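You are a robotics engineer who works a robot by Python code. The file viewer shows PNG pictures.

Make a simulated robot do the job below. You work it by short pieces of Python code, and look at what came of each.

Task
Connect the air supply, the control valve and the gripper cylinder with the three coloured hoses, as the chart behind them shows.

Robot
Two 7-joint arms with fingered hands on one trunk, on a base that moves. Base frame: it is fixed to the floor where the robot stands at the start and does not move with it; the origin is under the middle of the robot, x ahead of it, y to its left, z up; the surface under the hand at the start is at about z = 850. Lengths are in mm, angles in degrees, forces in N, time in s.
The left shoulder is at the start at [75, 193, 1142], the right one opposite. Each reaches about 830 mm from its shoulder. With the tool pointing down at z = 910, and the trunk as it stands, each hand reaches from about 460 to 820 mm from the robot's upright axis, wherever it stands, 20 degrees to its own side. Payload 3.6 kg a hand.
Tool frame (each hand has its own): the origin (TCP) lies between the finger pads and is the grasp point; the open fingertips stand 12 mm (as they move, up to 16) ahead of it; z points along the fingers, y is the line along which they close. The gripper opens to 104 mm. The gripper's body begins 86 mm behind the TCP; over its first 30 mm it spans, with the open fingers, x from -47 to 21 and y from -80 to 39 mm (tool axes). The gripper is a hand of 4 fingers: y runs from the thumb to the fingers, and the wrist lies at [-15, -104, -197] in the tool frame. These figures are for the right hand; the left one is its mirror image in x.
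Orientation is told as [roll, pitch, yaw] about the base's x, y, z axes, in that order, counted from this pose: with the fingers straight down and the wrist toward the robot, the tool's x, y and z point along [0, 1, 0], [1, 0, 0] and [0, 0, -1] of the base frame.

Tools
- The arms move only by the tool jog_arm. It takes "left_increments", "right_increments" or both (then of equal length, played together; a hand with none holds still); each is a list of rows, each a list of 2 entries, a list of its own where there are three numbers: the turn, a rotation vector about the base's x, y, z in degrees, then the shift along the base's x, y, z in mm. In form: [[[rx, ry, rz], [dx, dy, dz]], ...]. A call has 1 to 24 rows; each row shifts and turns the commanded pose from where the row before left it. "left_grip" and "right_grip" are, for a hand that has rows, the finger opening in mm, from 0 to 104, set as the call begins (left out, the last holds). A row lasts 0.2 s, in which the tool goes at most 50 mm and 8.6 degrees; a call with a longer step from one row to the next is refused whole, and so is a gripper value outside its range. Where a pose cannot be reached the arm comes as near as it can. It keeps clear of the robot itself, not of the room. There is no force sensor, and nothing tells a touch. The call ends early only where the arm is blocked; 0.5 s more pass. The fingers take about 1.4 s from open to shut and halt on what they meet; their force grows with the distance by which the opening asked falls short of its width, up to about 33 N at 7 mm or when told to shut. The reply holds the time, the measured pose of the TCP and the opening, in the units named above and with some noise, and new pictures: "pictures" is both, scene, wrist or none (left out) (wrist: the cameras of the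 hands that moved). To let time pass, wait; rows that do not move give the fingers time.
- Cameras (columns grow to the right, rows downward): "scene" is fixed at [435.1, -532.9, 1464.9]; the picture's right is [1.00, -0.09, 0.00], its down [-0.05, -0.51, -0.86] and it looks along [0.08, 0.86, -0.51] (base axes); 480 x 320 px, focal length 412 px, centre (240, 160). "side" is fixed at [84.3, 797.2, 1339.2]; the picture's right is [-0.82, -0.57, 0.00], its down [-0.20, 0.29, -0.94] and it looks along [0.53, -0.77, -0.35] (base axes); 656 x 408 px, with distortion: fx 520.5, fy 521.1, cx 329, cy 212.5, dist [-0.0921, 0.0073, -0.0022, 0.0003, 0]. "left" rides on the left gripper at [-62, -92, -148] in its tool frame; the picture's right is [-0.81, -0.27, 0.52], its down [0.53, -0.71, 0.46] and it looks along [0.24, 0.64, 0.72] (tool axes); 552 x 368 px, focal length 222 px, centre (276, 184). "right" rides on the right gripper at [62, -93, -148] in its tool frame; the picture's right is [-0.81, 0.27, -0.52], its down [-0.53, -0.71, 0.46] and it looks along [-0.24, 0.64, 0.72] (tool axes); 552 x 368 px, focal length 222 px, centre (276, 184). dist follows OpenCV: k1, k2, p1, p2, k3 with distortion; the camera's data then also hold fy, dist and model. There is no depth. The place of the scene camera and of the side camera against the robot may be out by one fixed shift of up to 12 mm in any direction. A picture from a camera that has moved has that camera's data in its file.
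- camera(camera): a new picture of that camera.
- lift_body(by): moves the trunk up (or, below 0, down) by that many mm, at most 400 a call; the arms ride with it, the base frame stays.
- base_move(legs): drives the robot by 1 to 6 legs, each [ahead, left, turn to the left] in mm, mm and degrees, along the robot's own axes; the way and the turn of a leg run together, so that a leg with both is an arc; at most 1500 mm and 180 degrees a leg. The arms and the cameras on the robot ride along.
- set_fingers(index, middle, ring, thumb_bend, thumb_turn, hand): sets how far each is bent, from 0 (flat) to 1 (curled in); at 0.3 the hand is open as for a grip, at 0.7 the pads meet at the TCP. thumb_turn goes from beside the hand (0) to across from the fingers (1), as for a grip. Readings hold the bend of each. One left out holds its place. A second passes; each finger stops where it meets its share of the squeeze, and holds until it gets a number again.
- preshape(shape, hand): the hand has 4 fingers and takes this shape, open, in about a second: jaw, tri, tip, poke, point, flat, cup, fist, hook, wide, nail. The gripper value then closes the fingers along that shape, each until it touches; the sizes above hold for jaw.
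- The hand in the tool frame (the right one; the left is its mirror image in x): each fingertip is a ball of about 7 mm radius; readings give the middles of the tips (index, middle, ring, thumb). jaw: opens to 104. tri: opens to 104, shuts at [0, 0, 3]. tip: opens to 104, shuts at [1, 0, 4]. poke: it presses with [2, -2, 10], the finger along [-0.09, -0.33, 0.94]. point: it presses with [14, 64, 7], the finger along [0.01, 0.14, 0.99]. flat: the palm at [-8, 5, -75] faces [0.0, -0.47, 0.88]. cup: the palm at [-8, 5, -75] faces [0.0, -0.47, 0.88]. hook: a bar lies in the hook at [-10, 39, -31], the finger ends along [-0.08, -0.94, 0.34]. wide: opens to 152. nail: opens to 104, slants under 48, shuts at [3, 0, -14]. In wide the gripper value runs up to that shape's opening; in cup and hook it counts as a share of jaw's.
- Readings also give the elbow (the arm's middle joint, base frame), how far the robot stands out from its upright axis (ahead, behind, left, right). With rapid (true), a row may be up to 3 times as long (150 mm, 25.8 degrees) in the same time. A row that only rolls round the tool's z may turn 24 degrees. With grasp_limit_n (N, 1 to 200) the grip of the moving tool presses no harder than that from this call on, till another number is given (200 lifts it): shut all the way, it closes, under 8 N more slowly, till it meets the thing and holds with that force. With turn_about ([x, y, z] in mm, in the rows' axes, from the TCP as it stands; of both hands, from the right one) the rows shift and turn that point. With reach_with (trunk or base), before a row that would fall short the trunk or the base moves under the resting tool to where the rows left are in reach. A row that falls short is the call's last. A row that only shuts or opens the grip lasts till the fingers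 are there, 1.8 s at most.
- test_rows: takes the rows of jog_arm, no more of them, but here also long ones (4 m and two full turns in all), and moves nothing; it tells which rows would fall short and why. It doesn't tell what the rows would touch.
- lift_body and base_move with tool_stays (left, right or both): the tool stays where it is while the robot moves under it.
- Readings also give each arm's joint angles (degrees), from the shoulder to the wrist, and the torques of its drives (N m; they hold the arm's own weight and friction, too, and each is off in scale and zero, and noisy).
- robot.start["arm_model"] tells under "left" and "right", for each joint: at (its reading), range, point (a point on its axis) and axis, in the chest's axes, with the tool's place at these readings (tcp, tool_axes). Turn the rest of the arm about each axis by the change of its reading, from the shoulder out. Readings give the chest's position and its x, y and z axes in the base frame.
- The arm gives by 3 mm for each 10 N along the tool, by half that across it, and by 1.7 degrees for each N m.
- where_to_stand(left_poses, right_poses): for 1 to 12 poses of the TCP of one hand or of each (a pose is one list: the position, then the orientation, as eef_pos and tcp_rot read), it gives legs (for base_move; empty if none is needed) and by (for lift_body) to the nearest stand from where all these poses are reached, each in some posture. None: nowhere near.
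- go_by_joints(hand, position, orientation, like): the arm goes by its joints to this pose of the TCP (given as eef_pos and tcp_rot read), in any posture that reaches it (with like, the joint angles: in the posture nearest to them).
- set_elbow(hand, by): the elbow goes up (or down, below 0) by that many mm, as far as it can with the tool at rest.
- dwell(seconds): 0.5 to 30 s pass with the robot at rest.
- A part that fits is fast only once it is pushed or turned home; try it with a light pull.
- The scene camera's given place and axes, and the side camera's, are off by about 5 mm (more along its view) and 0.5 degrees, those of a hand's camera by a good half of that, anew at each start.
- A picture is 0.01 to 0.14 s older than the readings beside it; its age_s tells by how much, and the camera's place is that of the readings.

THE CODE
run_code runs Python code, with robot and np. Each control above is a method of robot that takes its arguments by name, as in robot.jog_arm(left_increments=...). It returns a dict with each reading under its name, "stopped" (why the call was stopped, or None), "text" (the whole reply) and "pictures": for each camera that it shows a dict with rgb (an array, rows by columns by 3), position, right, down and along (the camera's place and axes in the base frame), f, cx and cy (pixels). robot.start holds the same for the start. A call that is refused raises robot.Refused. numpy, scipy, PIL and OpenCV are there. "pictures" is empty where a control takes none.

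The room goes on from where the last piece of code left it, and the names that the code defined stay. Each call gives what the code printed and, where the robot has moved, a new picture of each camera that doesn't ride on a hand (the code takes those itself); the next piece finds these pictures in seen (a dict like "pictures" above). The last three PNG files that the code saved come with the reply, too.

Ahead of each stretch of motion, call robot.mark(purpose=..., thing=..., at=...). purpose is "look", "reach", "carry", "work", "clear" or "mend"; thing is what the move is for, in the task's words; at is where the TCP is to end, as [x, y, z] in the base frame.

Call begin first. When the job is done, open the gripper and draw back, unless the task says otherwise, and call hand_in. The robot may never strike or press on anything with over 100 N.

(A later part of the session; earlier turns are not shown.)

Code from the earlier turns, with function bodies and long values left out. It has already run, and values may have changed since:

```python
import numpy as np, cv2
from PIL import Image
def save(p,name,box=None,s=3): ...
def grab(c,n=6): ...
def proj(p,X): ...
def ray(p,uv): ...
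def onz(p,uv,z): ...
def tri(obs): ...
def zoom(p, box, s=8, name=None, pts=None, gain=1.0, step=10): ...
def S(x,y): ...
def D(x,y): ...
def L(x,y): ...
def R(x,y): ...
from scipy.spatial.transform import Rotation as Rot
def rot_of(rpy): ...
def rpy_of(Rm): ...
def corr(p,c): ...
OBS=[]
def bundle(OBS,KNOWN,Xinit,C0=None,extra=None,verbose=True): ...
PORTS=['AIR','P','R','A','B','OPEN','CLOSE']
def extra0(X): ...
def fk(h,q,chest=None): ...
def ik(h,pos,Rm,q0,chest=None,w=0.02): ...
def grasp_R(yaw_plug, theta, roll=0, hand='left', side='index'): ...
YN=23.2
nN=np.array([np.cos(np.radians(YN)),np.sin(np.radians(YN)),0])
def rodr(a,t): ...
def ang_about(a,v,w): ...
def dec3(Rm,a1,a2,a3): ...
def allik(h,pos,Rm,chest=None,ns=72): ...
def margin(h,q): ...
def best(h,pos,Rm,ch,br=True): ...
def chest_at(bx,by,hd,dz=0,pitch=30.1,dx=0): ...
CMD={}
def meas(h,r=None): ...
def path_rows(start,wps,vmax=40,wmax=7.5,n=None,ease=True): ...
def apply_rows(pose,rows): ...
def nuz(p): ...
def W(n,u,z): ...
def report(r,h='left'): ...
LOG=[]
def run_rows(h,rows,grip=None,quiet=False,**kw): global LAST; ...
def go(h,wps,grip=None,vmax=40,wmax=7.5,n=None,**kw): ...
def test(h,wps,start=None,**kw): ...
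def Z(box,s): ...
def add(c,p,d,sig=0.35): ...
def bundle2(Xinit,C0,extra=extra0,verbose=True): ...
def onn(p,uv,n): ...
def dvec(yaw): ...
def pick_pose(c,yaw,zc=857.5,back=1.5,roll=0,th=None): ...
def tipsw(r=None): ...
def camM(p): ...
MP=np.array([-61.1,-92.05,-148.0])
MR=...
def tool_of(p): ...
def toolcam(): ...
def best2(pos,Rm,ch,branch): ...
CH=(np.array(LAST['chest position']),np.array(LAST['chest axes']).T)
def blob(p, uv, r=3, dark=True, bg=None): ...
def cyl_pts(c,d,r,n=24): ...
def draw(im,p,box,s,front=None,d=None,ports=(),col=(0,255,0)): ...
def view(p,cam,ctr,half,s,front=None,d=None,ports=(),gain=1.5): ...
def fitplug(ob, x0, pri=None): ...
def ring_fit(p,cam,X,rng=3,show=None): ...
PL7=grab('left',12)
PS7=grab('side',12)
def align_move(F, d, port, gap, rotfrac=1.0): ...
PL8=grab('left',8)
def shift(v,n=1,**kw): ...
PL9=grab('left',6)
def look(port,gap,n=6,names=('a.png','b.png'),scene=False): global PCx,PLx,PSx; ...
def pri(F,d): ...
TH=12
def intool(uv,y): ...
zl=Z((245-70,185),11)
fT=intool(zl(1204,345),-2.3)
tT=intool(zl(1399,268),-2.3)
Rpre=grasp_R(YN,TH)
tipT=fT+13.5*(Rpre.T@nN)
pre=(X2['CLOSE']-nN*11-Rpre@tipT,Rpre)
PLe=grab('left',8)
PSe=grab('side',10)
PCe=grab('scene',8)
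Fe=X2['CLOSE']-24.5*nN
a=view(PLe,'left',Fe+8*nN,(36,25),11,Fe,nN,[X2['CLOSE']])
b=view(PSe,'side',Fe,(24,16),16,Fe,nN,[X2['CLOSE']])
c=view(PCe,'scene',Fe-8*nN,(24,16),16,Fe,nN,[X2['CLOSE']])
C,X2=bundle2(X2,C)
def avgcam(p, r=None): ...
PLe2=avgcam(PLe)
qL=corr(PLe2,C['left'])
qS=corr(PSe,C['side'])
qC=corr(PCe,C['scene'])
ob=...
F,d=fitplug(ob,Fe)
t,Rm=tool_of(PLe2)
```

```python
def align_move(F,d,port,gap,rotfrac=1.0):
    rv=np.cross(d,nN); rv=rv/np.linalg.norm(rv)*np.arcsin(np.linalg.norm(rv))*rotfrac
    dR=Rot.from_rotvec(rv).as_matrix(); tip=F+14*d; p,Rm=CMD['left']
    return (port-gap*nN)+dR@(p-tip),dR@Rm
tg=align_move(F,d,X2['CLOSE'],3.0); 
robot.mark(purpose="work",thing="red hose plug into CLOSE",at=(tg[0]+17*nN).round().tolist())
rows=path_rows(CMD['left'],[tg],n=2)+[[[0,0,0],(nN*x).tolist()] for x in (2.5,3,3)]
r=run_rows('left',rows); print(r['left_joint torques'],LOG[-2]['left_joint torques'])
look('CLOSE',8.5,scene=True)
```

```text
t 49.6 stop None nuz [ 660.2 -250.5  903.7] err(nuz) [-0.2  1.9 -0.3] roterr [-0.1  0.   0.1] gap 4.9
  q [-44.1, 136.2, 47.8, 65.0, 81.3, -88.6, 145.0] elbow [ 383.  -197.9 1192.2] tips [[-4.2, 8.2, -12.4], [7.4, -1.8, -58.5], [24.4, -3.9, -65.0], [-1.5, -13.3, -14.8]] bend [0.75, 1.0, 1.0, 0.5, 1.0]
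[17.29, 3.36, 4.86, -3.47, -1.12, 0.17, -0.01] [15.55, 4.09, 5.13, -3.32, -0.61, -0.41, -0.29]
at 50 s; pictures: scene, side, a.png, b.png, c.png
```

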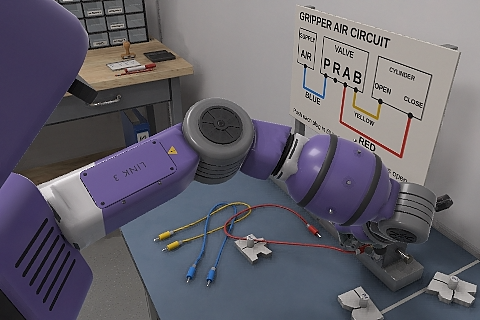

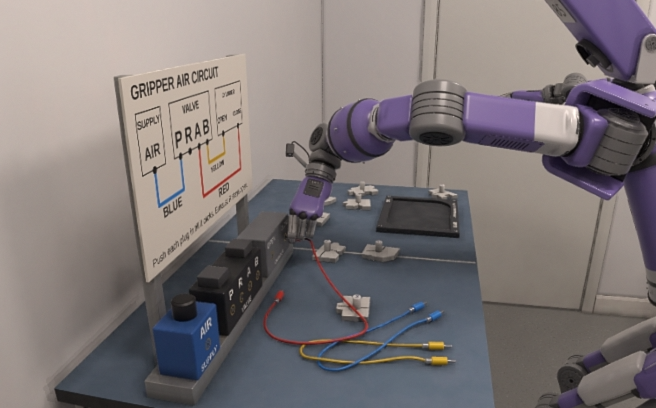

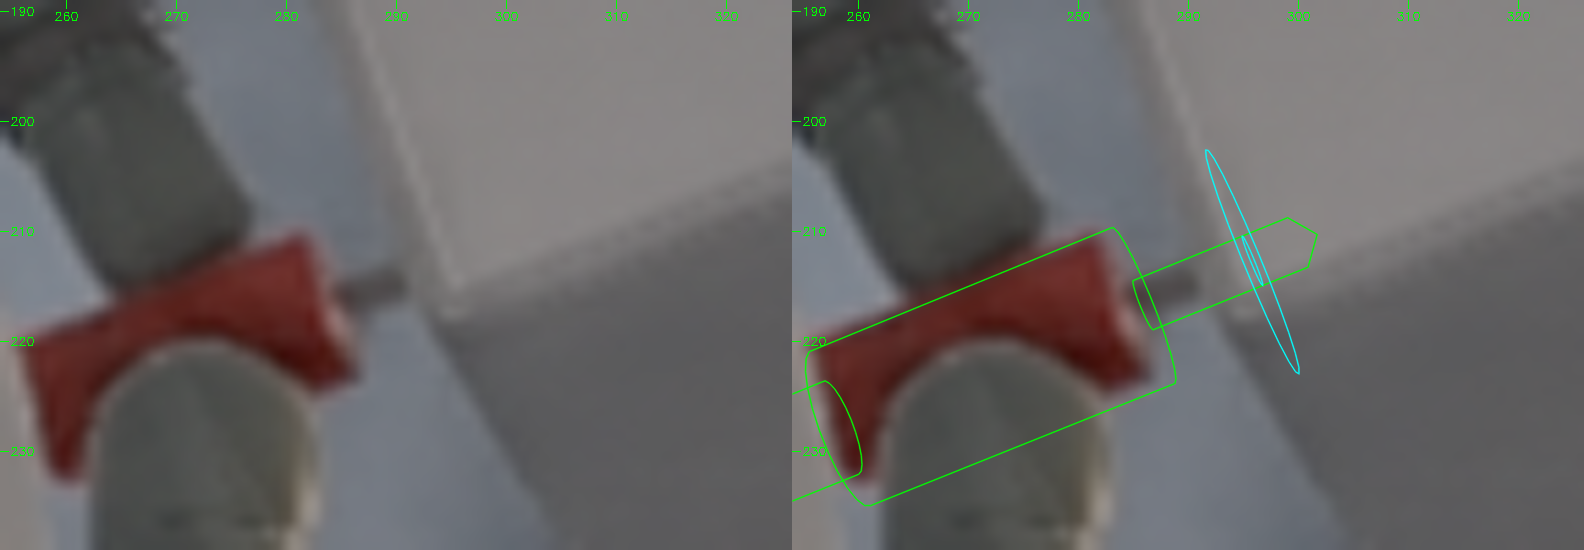

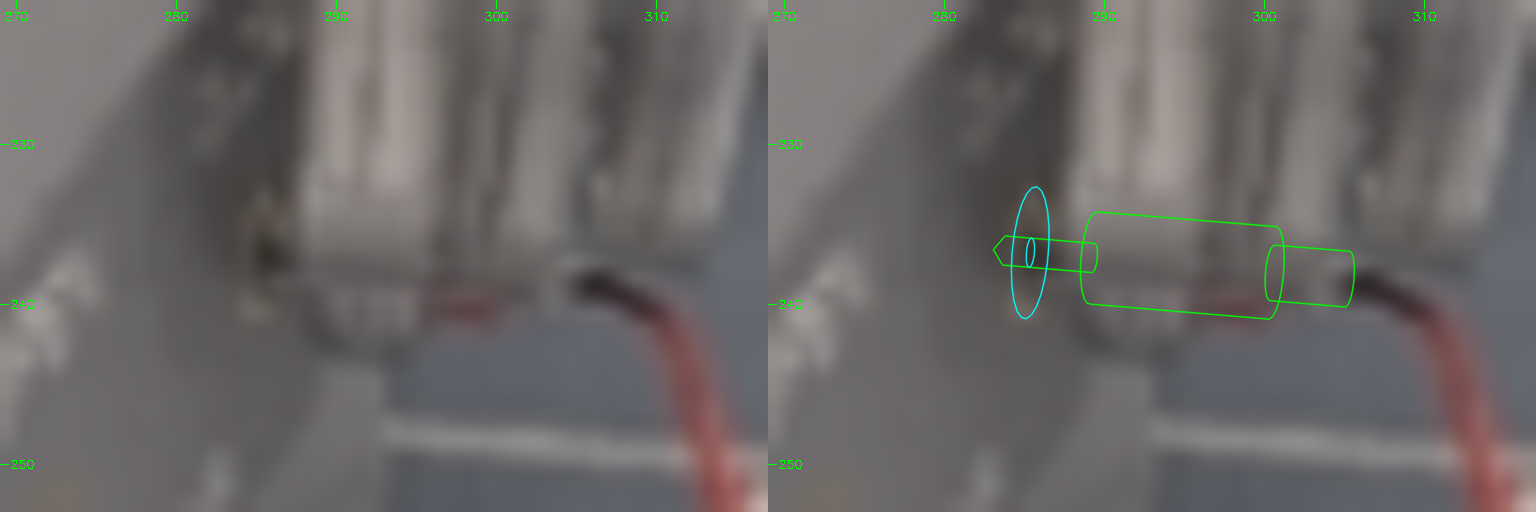

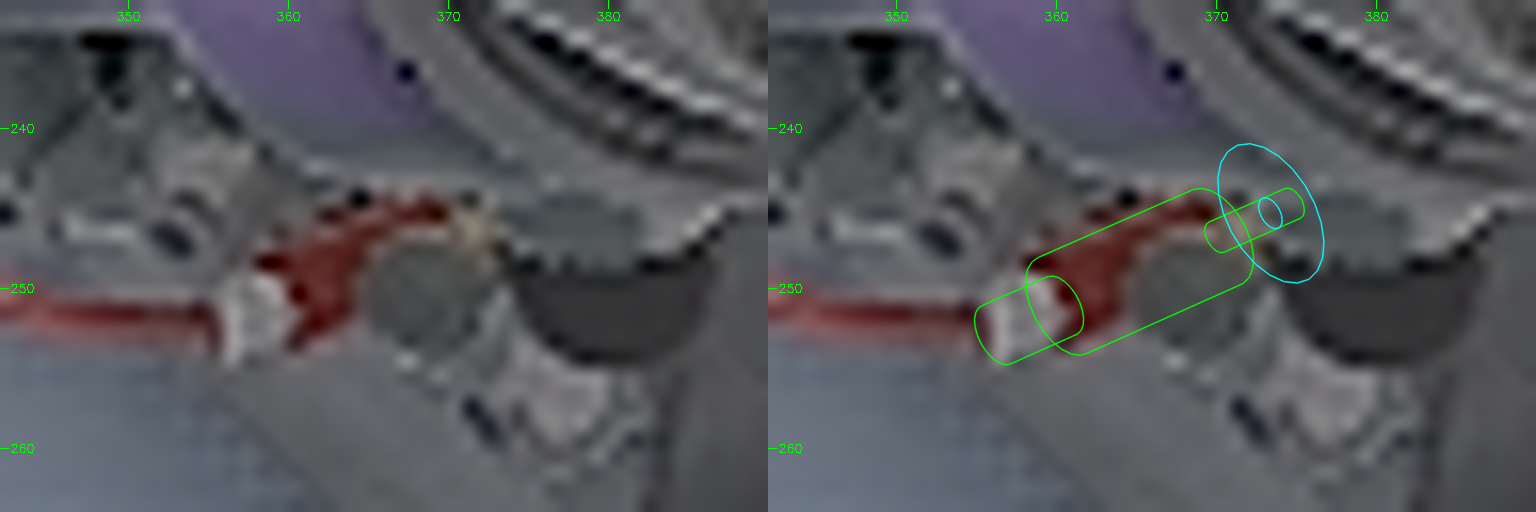

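```python
def force(r,r0):
    q=np.array(r['left_joint angles']); p0,_,_=fk('left',q,CH); J=np.array([(fk('left',q+0.1*np.eye(7)[i],CH)[0]-p0)/np.radians(0.1)/1000 for i in range(7)])
    dt=np.array(r['left_joint torques'])-np.array(r0['left_joint torques']); w=np.array([.7,.7,.6,.4,.2,.2,.15])
    return nuz(np.linalg.lstsq(J/w[:,None],dt/w,rcond=None)[0])
R_FREE=LOG[-2]; print(force(LOG[-1],R_FREE))
r=shift([[1.5,0,0],[1.5,0,0]]); print(force(r,R_FREE))
look('CLOSE',7,scene=True)
```

```text
[3.4 0.  0.2]
t 50.3 stop None nuz [ 662.4 -251.8  904.2] err(nuz) [-1.1  0.7  0.2] roterr [-0.1  0.   0.1] gap 4.1
  q [-44.4, 136.7, 47.9, 63.7, 81.5, -88.4, 144.3] elbow [ 387.8 -205.  1189.8] tips [[-4.2, 8.2, -12.4], [7.9, -1.8, -59.7], [24.4, -3.9, -65.0], [-1.6, -11.7, -14.7]] bend [0.75, 1.0, 1.0, 0.5, 1.0]
[ 4.4  0.1 -0.2]
at 50 s; pictures: scene, side, a.png, b.png, c.png
```

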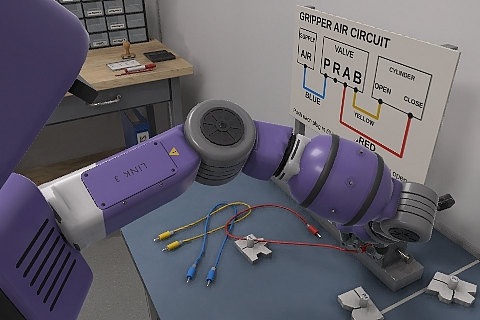

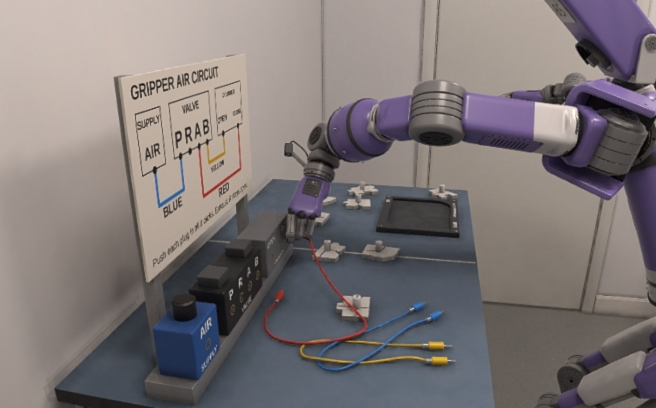

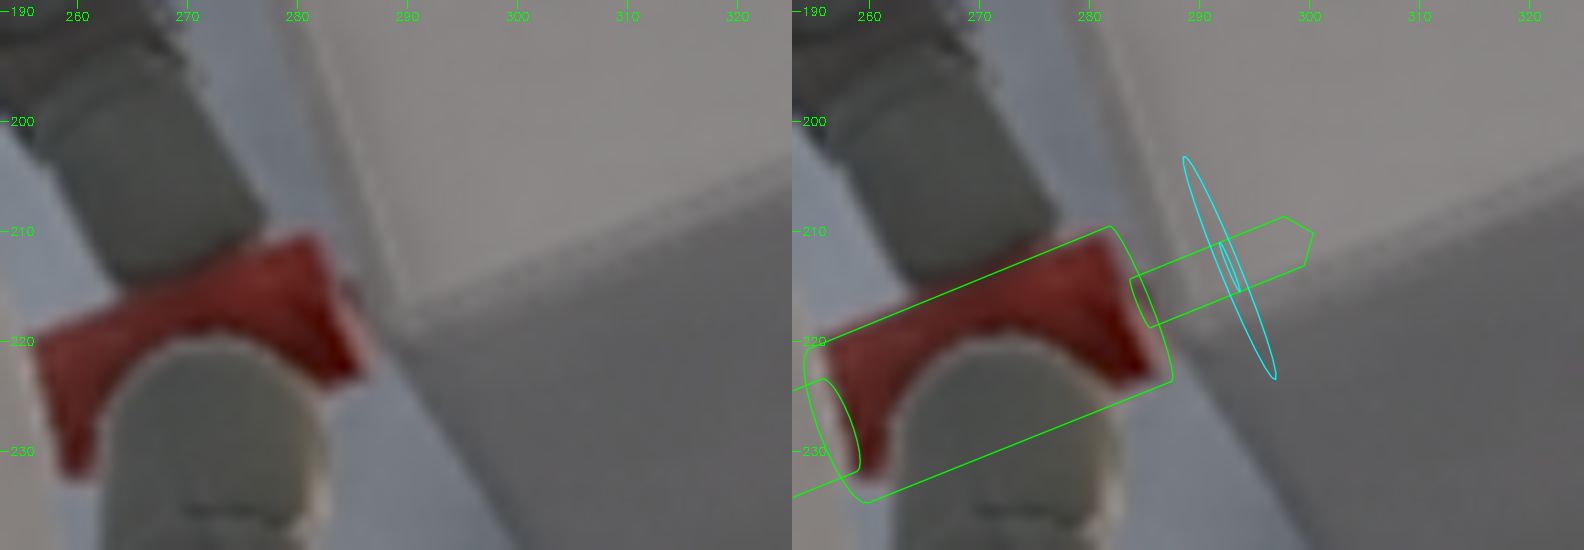

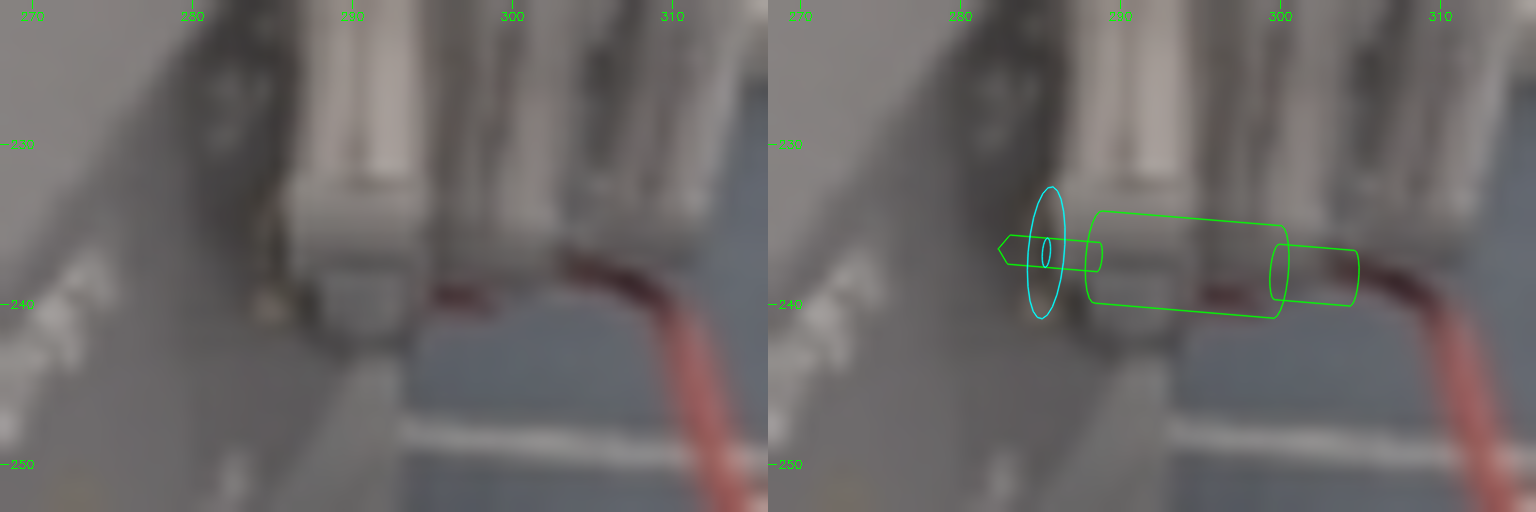

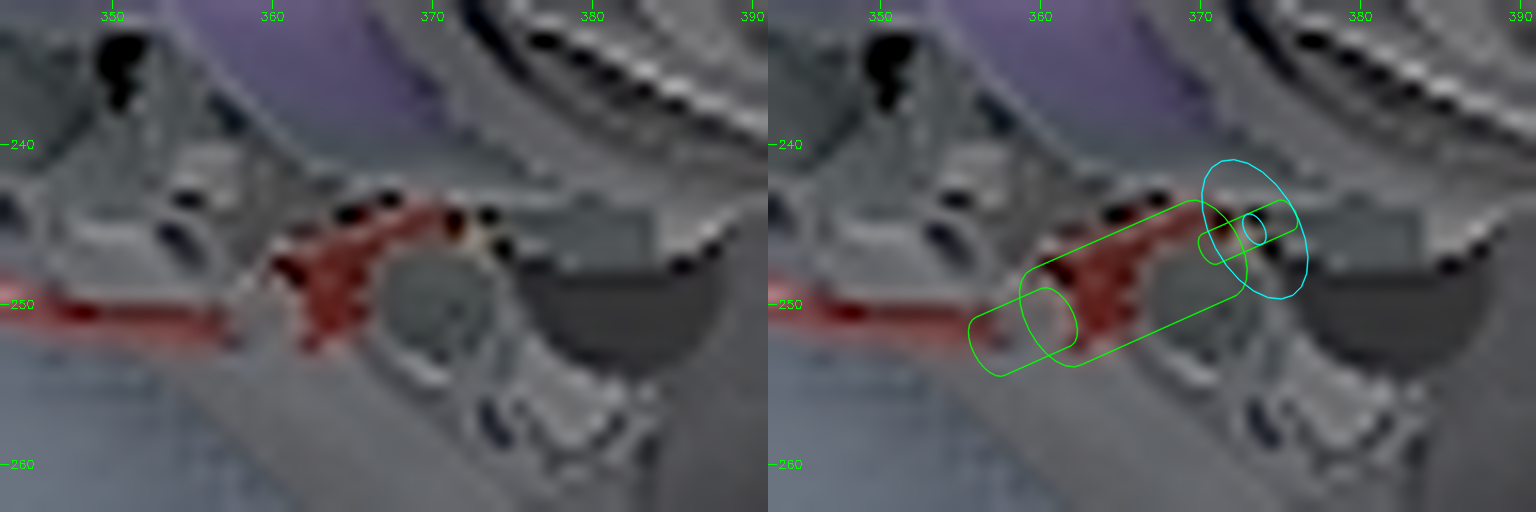

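```python
r=shift([[2.5,0,0],[2.5,0,0],[2,0,0]]); print(force(r,R_FREE))
look('CLOSE',0.5,scene=True); print(nuz(tool_of(PLx)[0]))
```

```text
t 51.4 stop None nuz [ 667.6 -252.1  904.9] err(nuz) [-2.9  0.4  0.9] roterr [-0.1  0.1  0.1] gap 4.1
  q [-45.3, 137.7, 48.0, 61.2, 81.9, -88.0, 143.0] elbow [ 386.  -209.8 1186.6] tips [[-4.2, 8.2, -12.4], [7.9, -1.8, -59.7], [24.4, -3.9, -65.0], [-1.5, -11.5, -16.3]] bend [0.75, 1.0, 1.0, 0.5, 1.0]
[11.8  0.2 -0.8]
[ 669.6 -251.5  904.8]
at 51 s; pictures: scene, side, a.png, b.png, c.png
```

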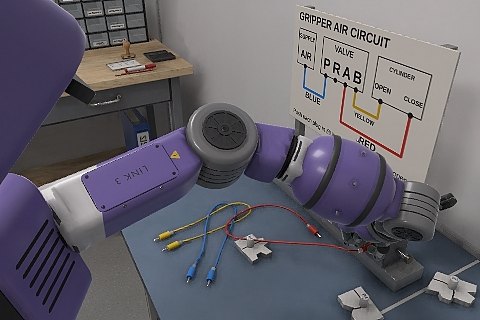

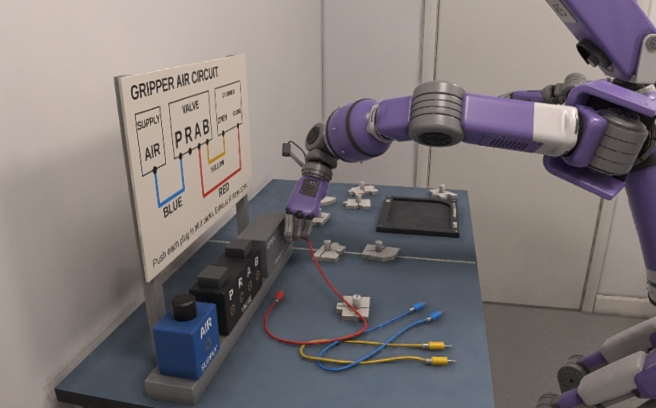

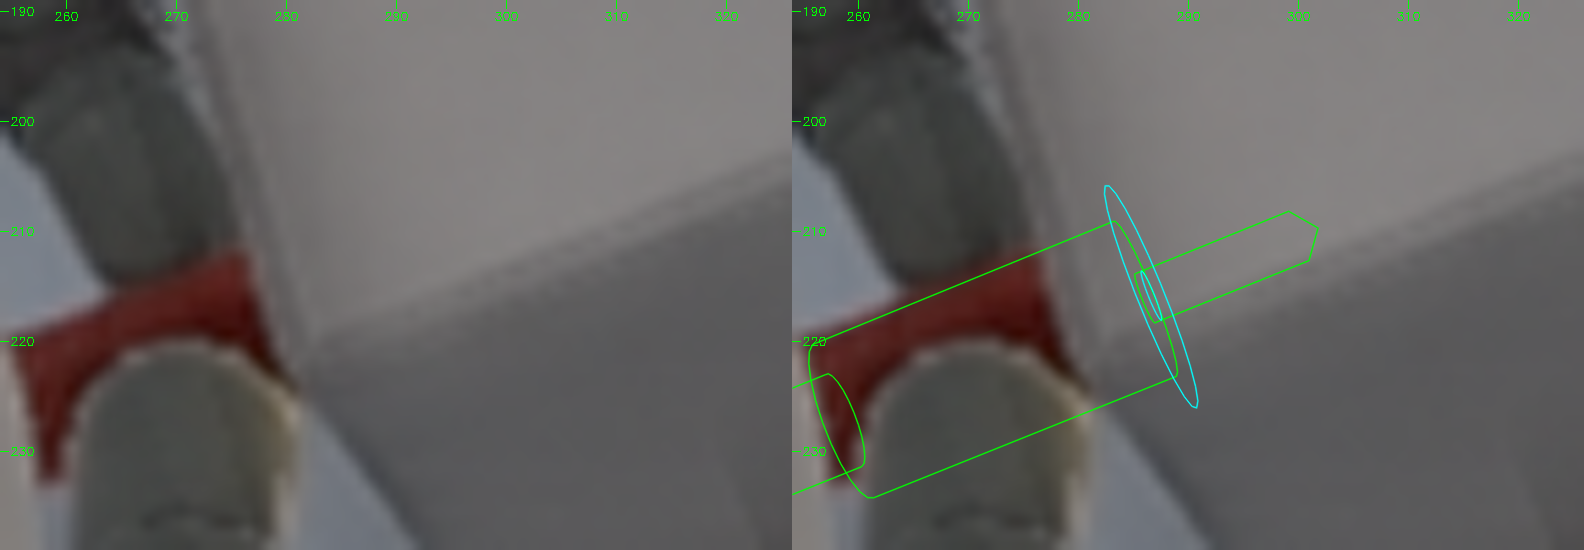

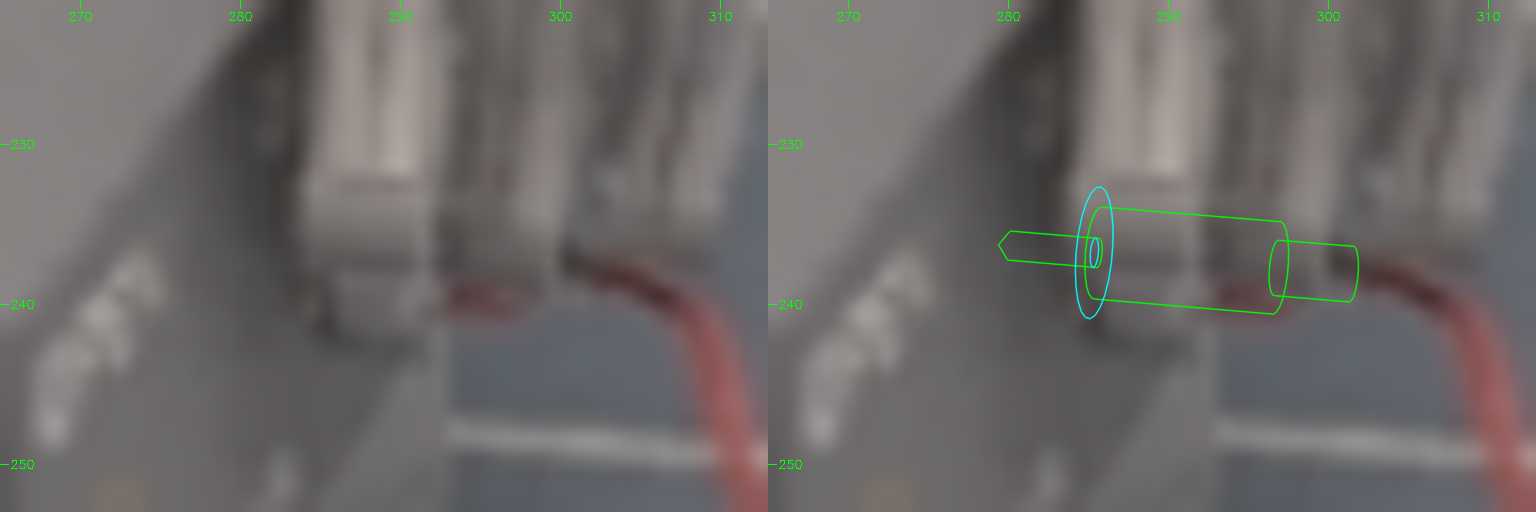

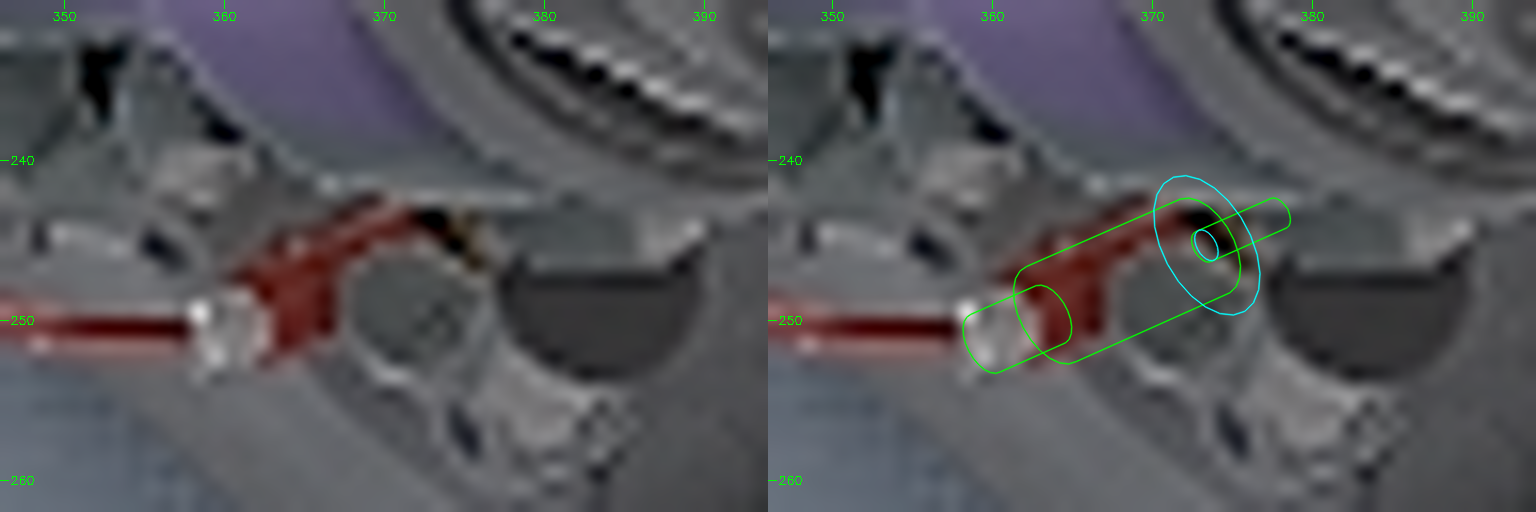

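```python
r=shift([[1.3,0,0],[1.2,0,0]]); print(force(r,R_FREE))
PLprev=PLx
look('CLOSE',0.5,scene=True); print(nuz(tool_of(PLx)[0]))
a=zoom(PLprev,(245,185,315,250),11,gain=1.6); b=zoom(PLx,(245,185,315,250),11,gain=1.6); Image.fromarray(np.hstack([a,b])).save('a.png')
```

```text
t 51.9 stop None nuz [ 666.4 -250.7  904.4] err(nuz) [-6.5  1.8  0.4] roterr [-0.1  0.1  0.8] gap 4.1
  q [-45.7, 137.9, 48.1, 60.5, 82.3, -88.1, 143.2] elbow [ 387.3 -209.1 1185.9] tips [[-9.5, 8.5, -13.2], [7.9, -1.8, -59.7], [24.4, -3.9, -65.0], [-1.4, -12.9, -15.5]] bend [0.75, 1.0, 1.0, 0.5, 1.0]
[18.4 -0.2  0.9]
[ 669.8 -252.1  904.5]
at 52 s; pictures: scene, side, b.png, c.png, a.png
```

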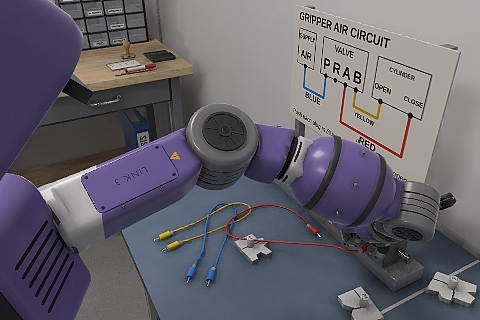

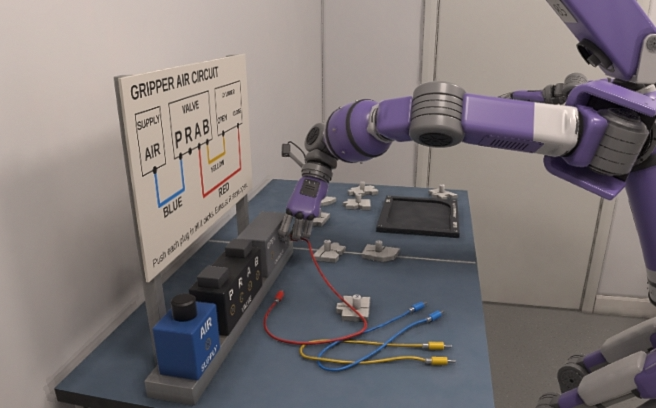

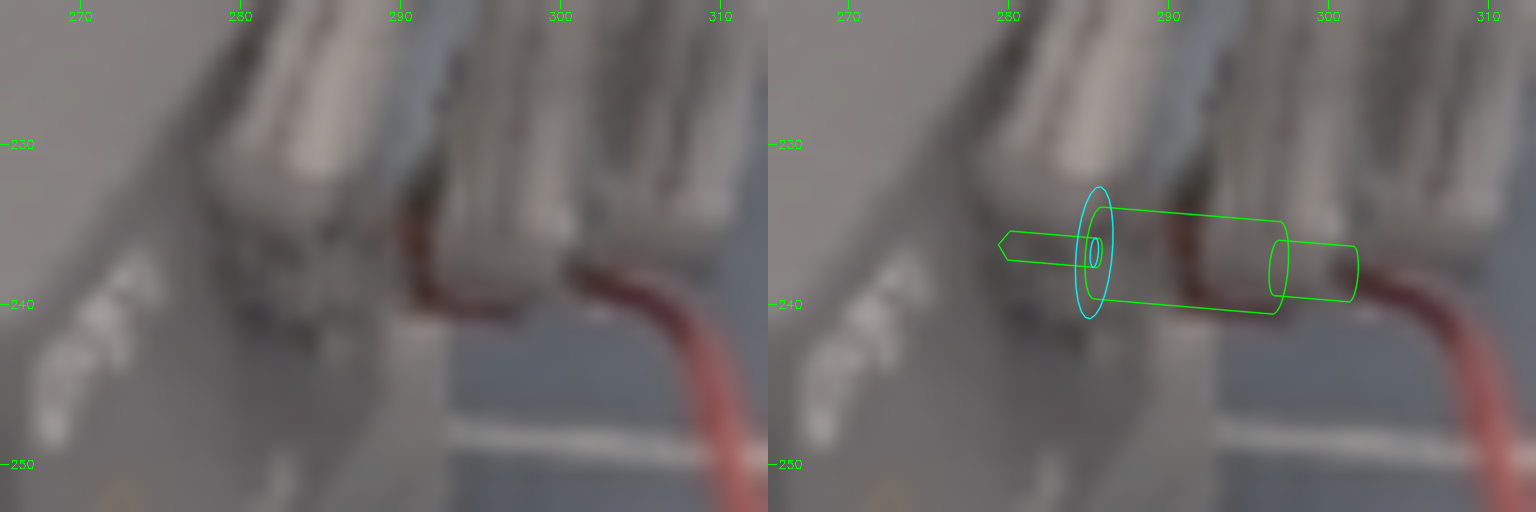

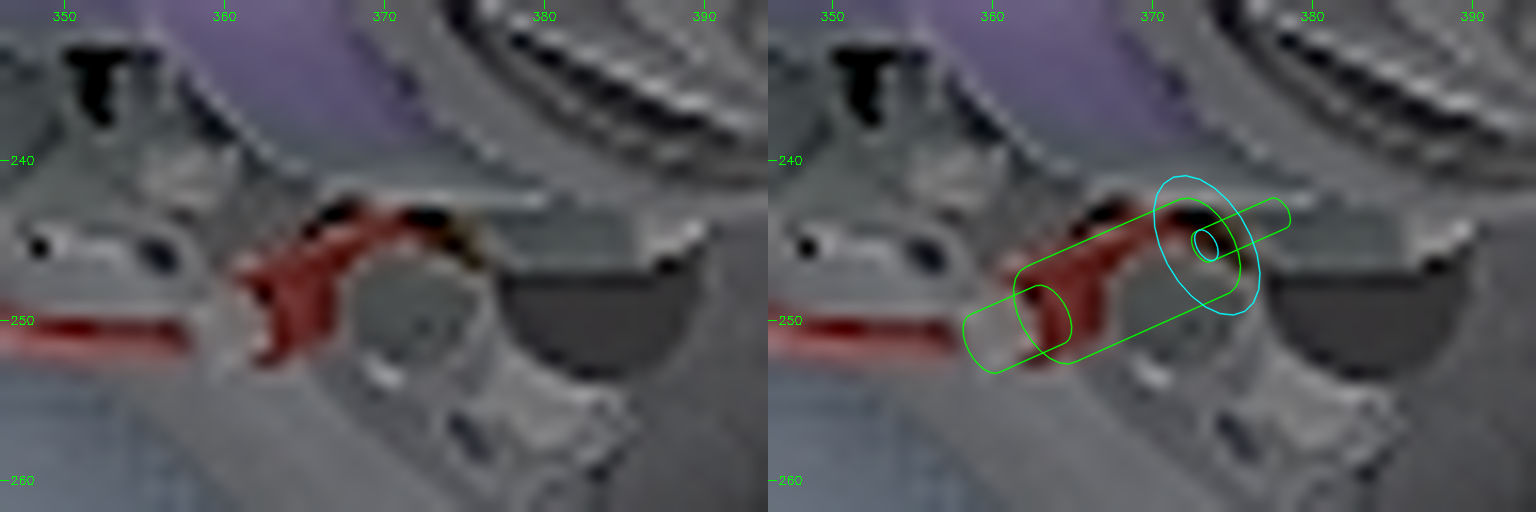

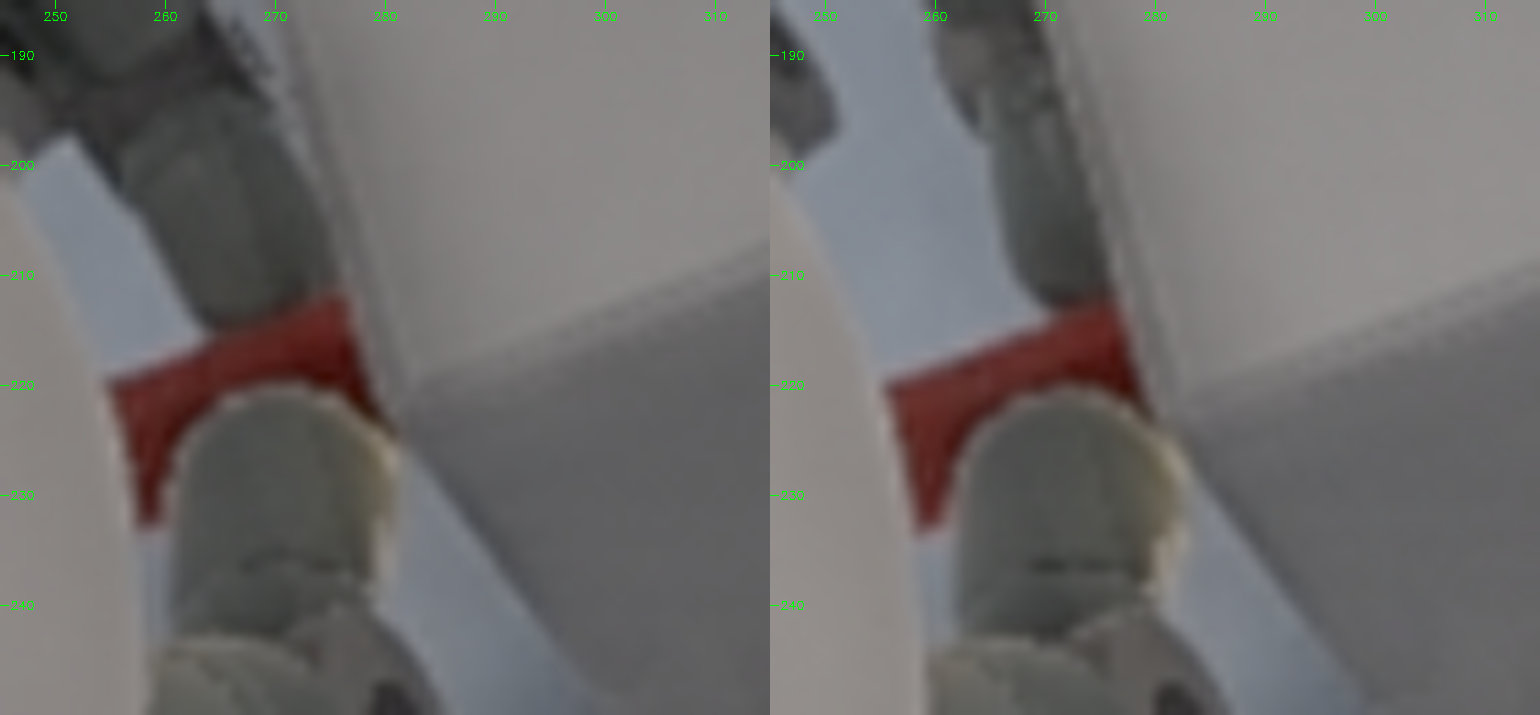

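```python
r=shift([[-2.5,0,0],[-2.5,0,0]]); print(force(r,R_FREE)); PLn=grab('left',4); print(nuz(tool_of(PLn)[0]))
r=shift([[-1.5,0,0],[-1.5,0,0]]); print(force(r,R_FREE))
look('CLOSE',3,scene=True); print(nuz(tool_of(PLx)[0]))
a=zoom(PLn,(245,185,315,250),11,gain=1.6); b=zoom(PLx,(245,185,315,250),11,gain=1.6); Image.fromarray(np.hstack([a,b])).save('a.png')
```

```text
t 52.6 stop None nuz [ 664.7 -250.3  904.3] err(nuz) [-3.2  2.1  0.3] roterr [-0.2  0.   0.9] gap 3.9
  q [-45.2, 137.3, 48.0, 61.8, 82.1, -88.2, 144.1] elbow [ 389.8 -203.7 1188.1] tips [[-9.5, 8.5, -13.2], [7.9, -1.8, -59.7], [24.4, -3.9, -65.0], [-1.8, -13.5, -14.4]] bend [0.75, 1.0, 1.0, 0.5, 1.0]
[9.8 0.1 0.8]
[ 667.6 -250.3  903.7]
t 53.2 stop None nuz [ 664.2 -249.6  903.5] err(nuz) [-0.8  2.8 -0.5] roterr [-0.1  0.   0.7] gap 4.0
  q [-44.9, 137.1, 47.9, 62.4, 81.9, -88.3, 144.2] elbow [ 386.2 -203.4 1187.1] tips [[-9.5, 7.6, -11.4], [7.9, -1.8, -59.7], [24.4, -3.9, -65.0], [-2.4, -13.9, -15.1]] bend [0.75, 1.0, 1.0, 0.5, 1.0]
[ 4.  -0.9  1.5]
[ 665.9 -250.9  902.9]
at 53 s; pictures: scene, side, b.png, c.png, a.png
```

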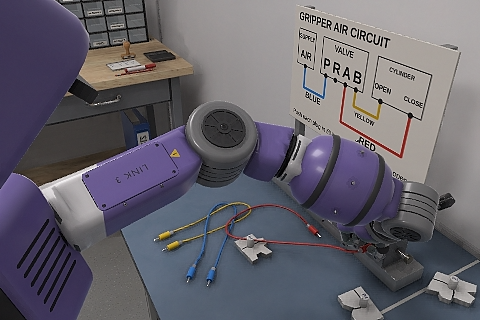

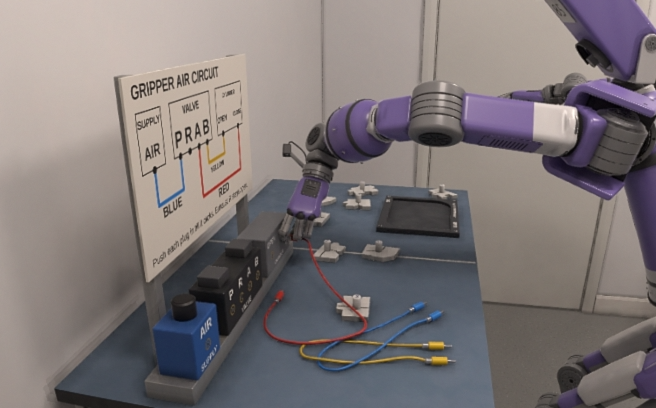

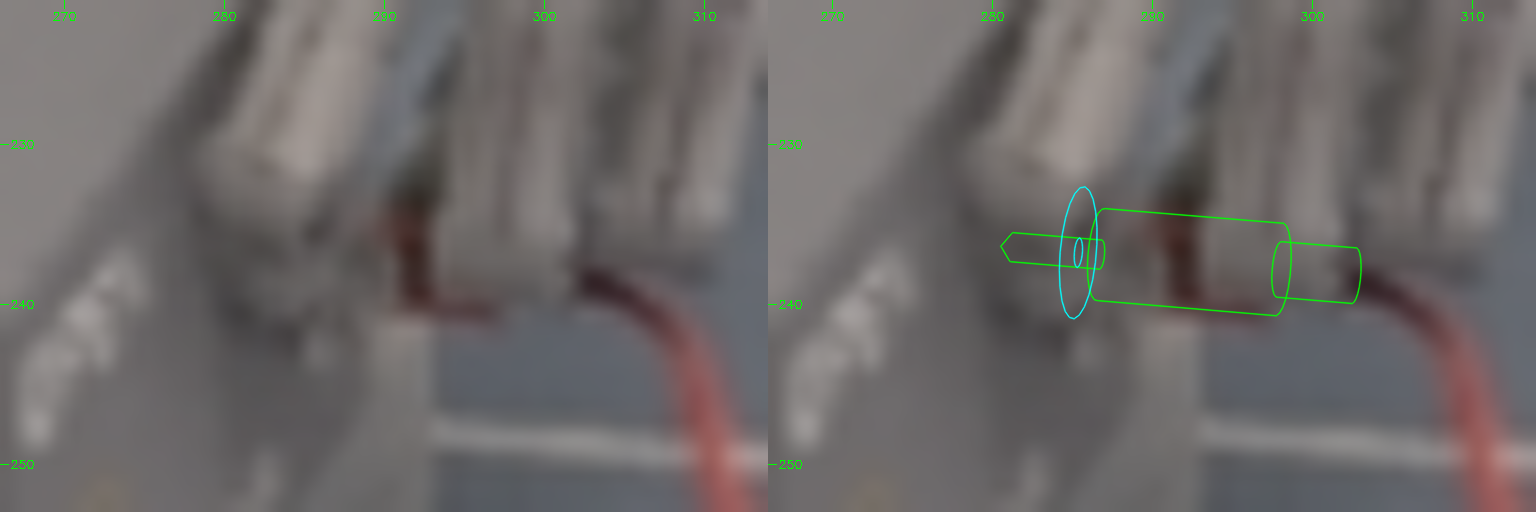

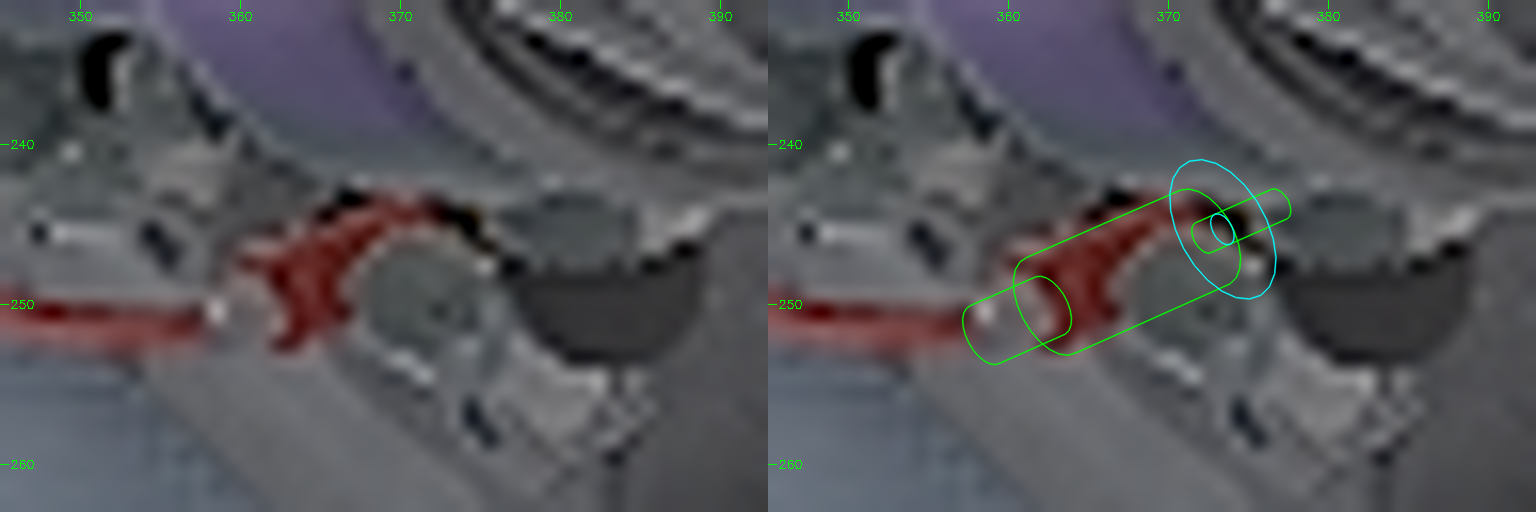

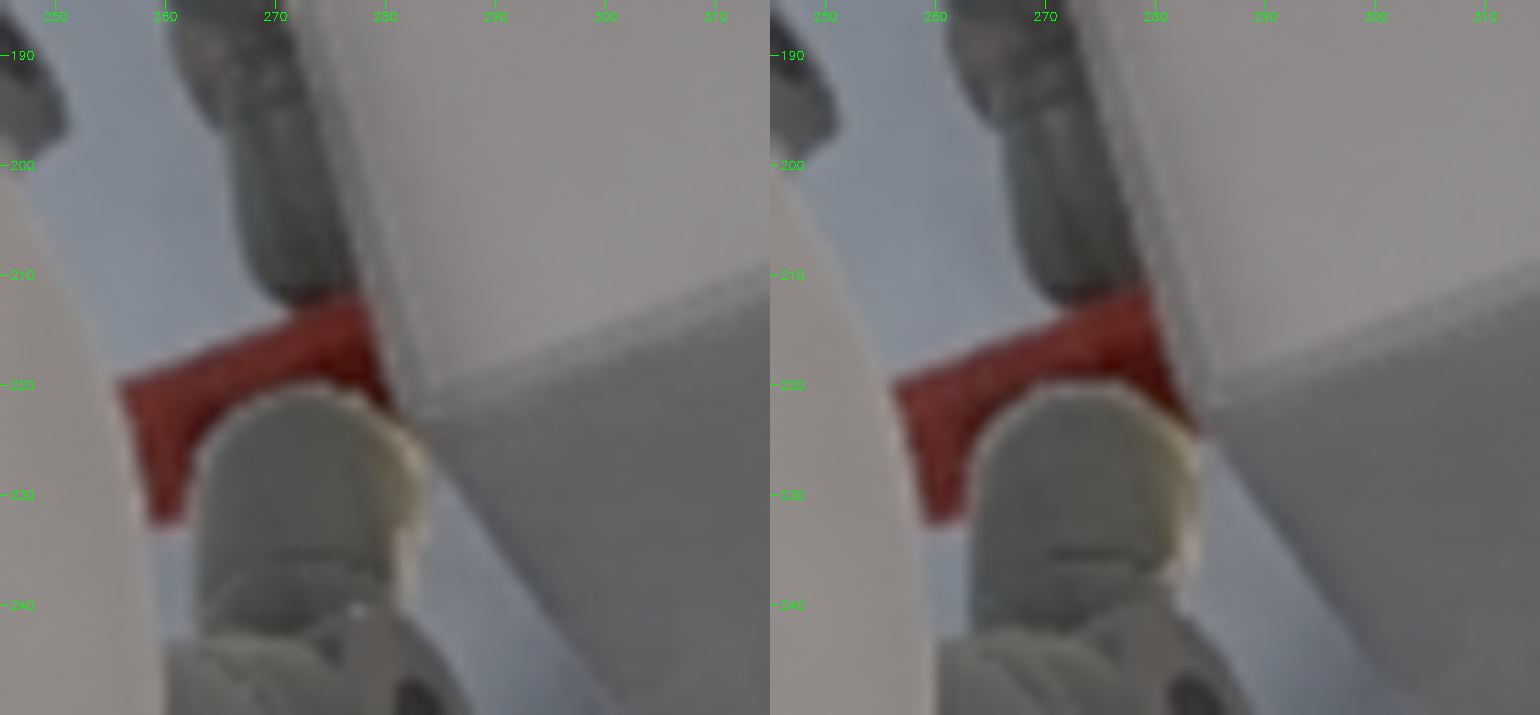

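```python
PLn=PLx
r=shift([[-1.7,0,0],[-1.8,0,0]]); print(force(r,R_FREE))
look('CLOSE',3,scene=True); print(nuz(tool_of(PLx)[0]))
a=zoom(PLn,(245,185,315,250),11,gain=1.6); b=zoom(PLx,(245,185,315,250),11,gain=1.6); Image.fromarray(np.hstack([a,b])).save('a.png')
```

```text
t 54.1 stop None nuz [ 663.3 -249.6  904.8] err(nuz) [1.9 2.9 0.8] roterr [-0.1  0.1  0.1] gap 3.6
  q [-44.5, 136.7, 47.8, 63.6, 81.6, -88.4, 144.5] elbow [ 386.  -202.1 1191.5] tips [[-9.5, 7.6, -11.4], [7.9, -1.8, -59.7], [24.4, -3.9, -65.0], [-2.4, -13.9, -15.1]] bend [0.74, 1.0, 1.0, 0.5, 1.0]
[-2.7 -1.4  2.9]
[ 665.6 -250.9  903.9]
at 54 s; pictures: scene, side, b.png, c.png, a.png
```

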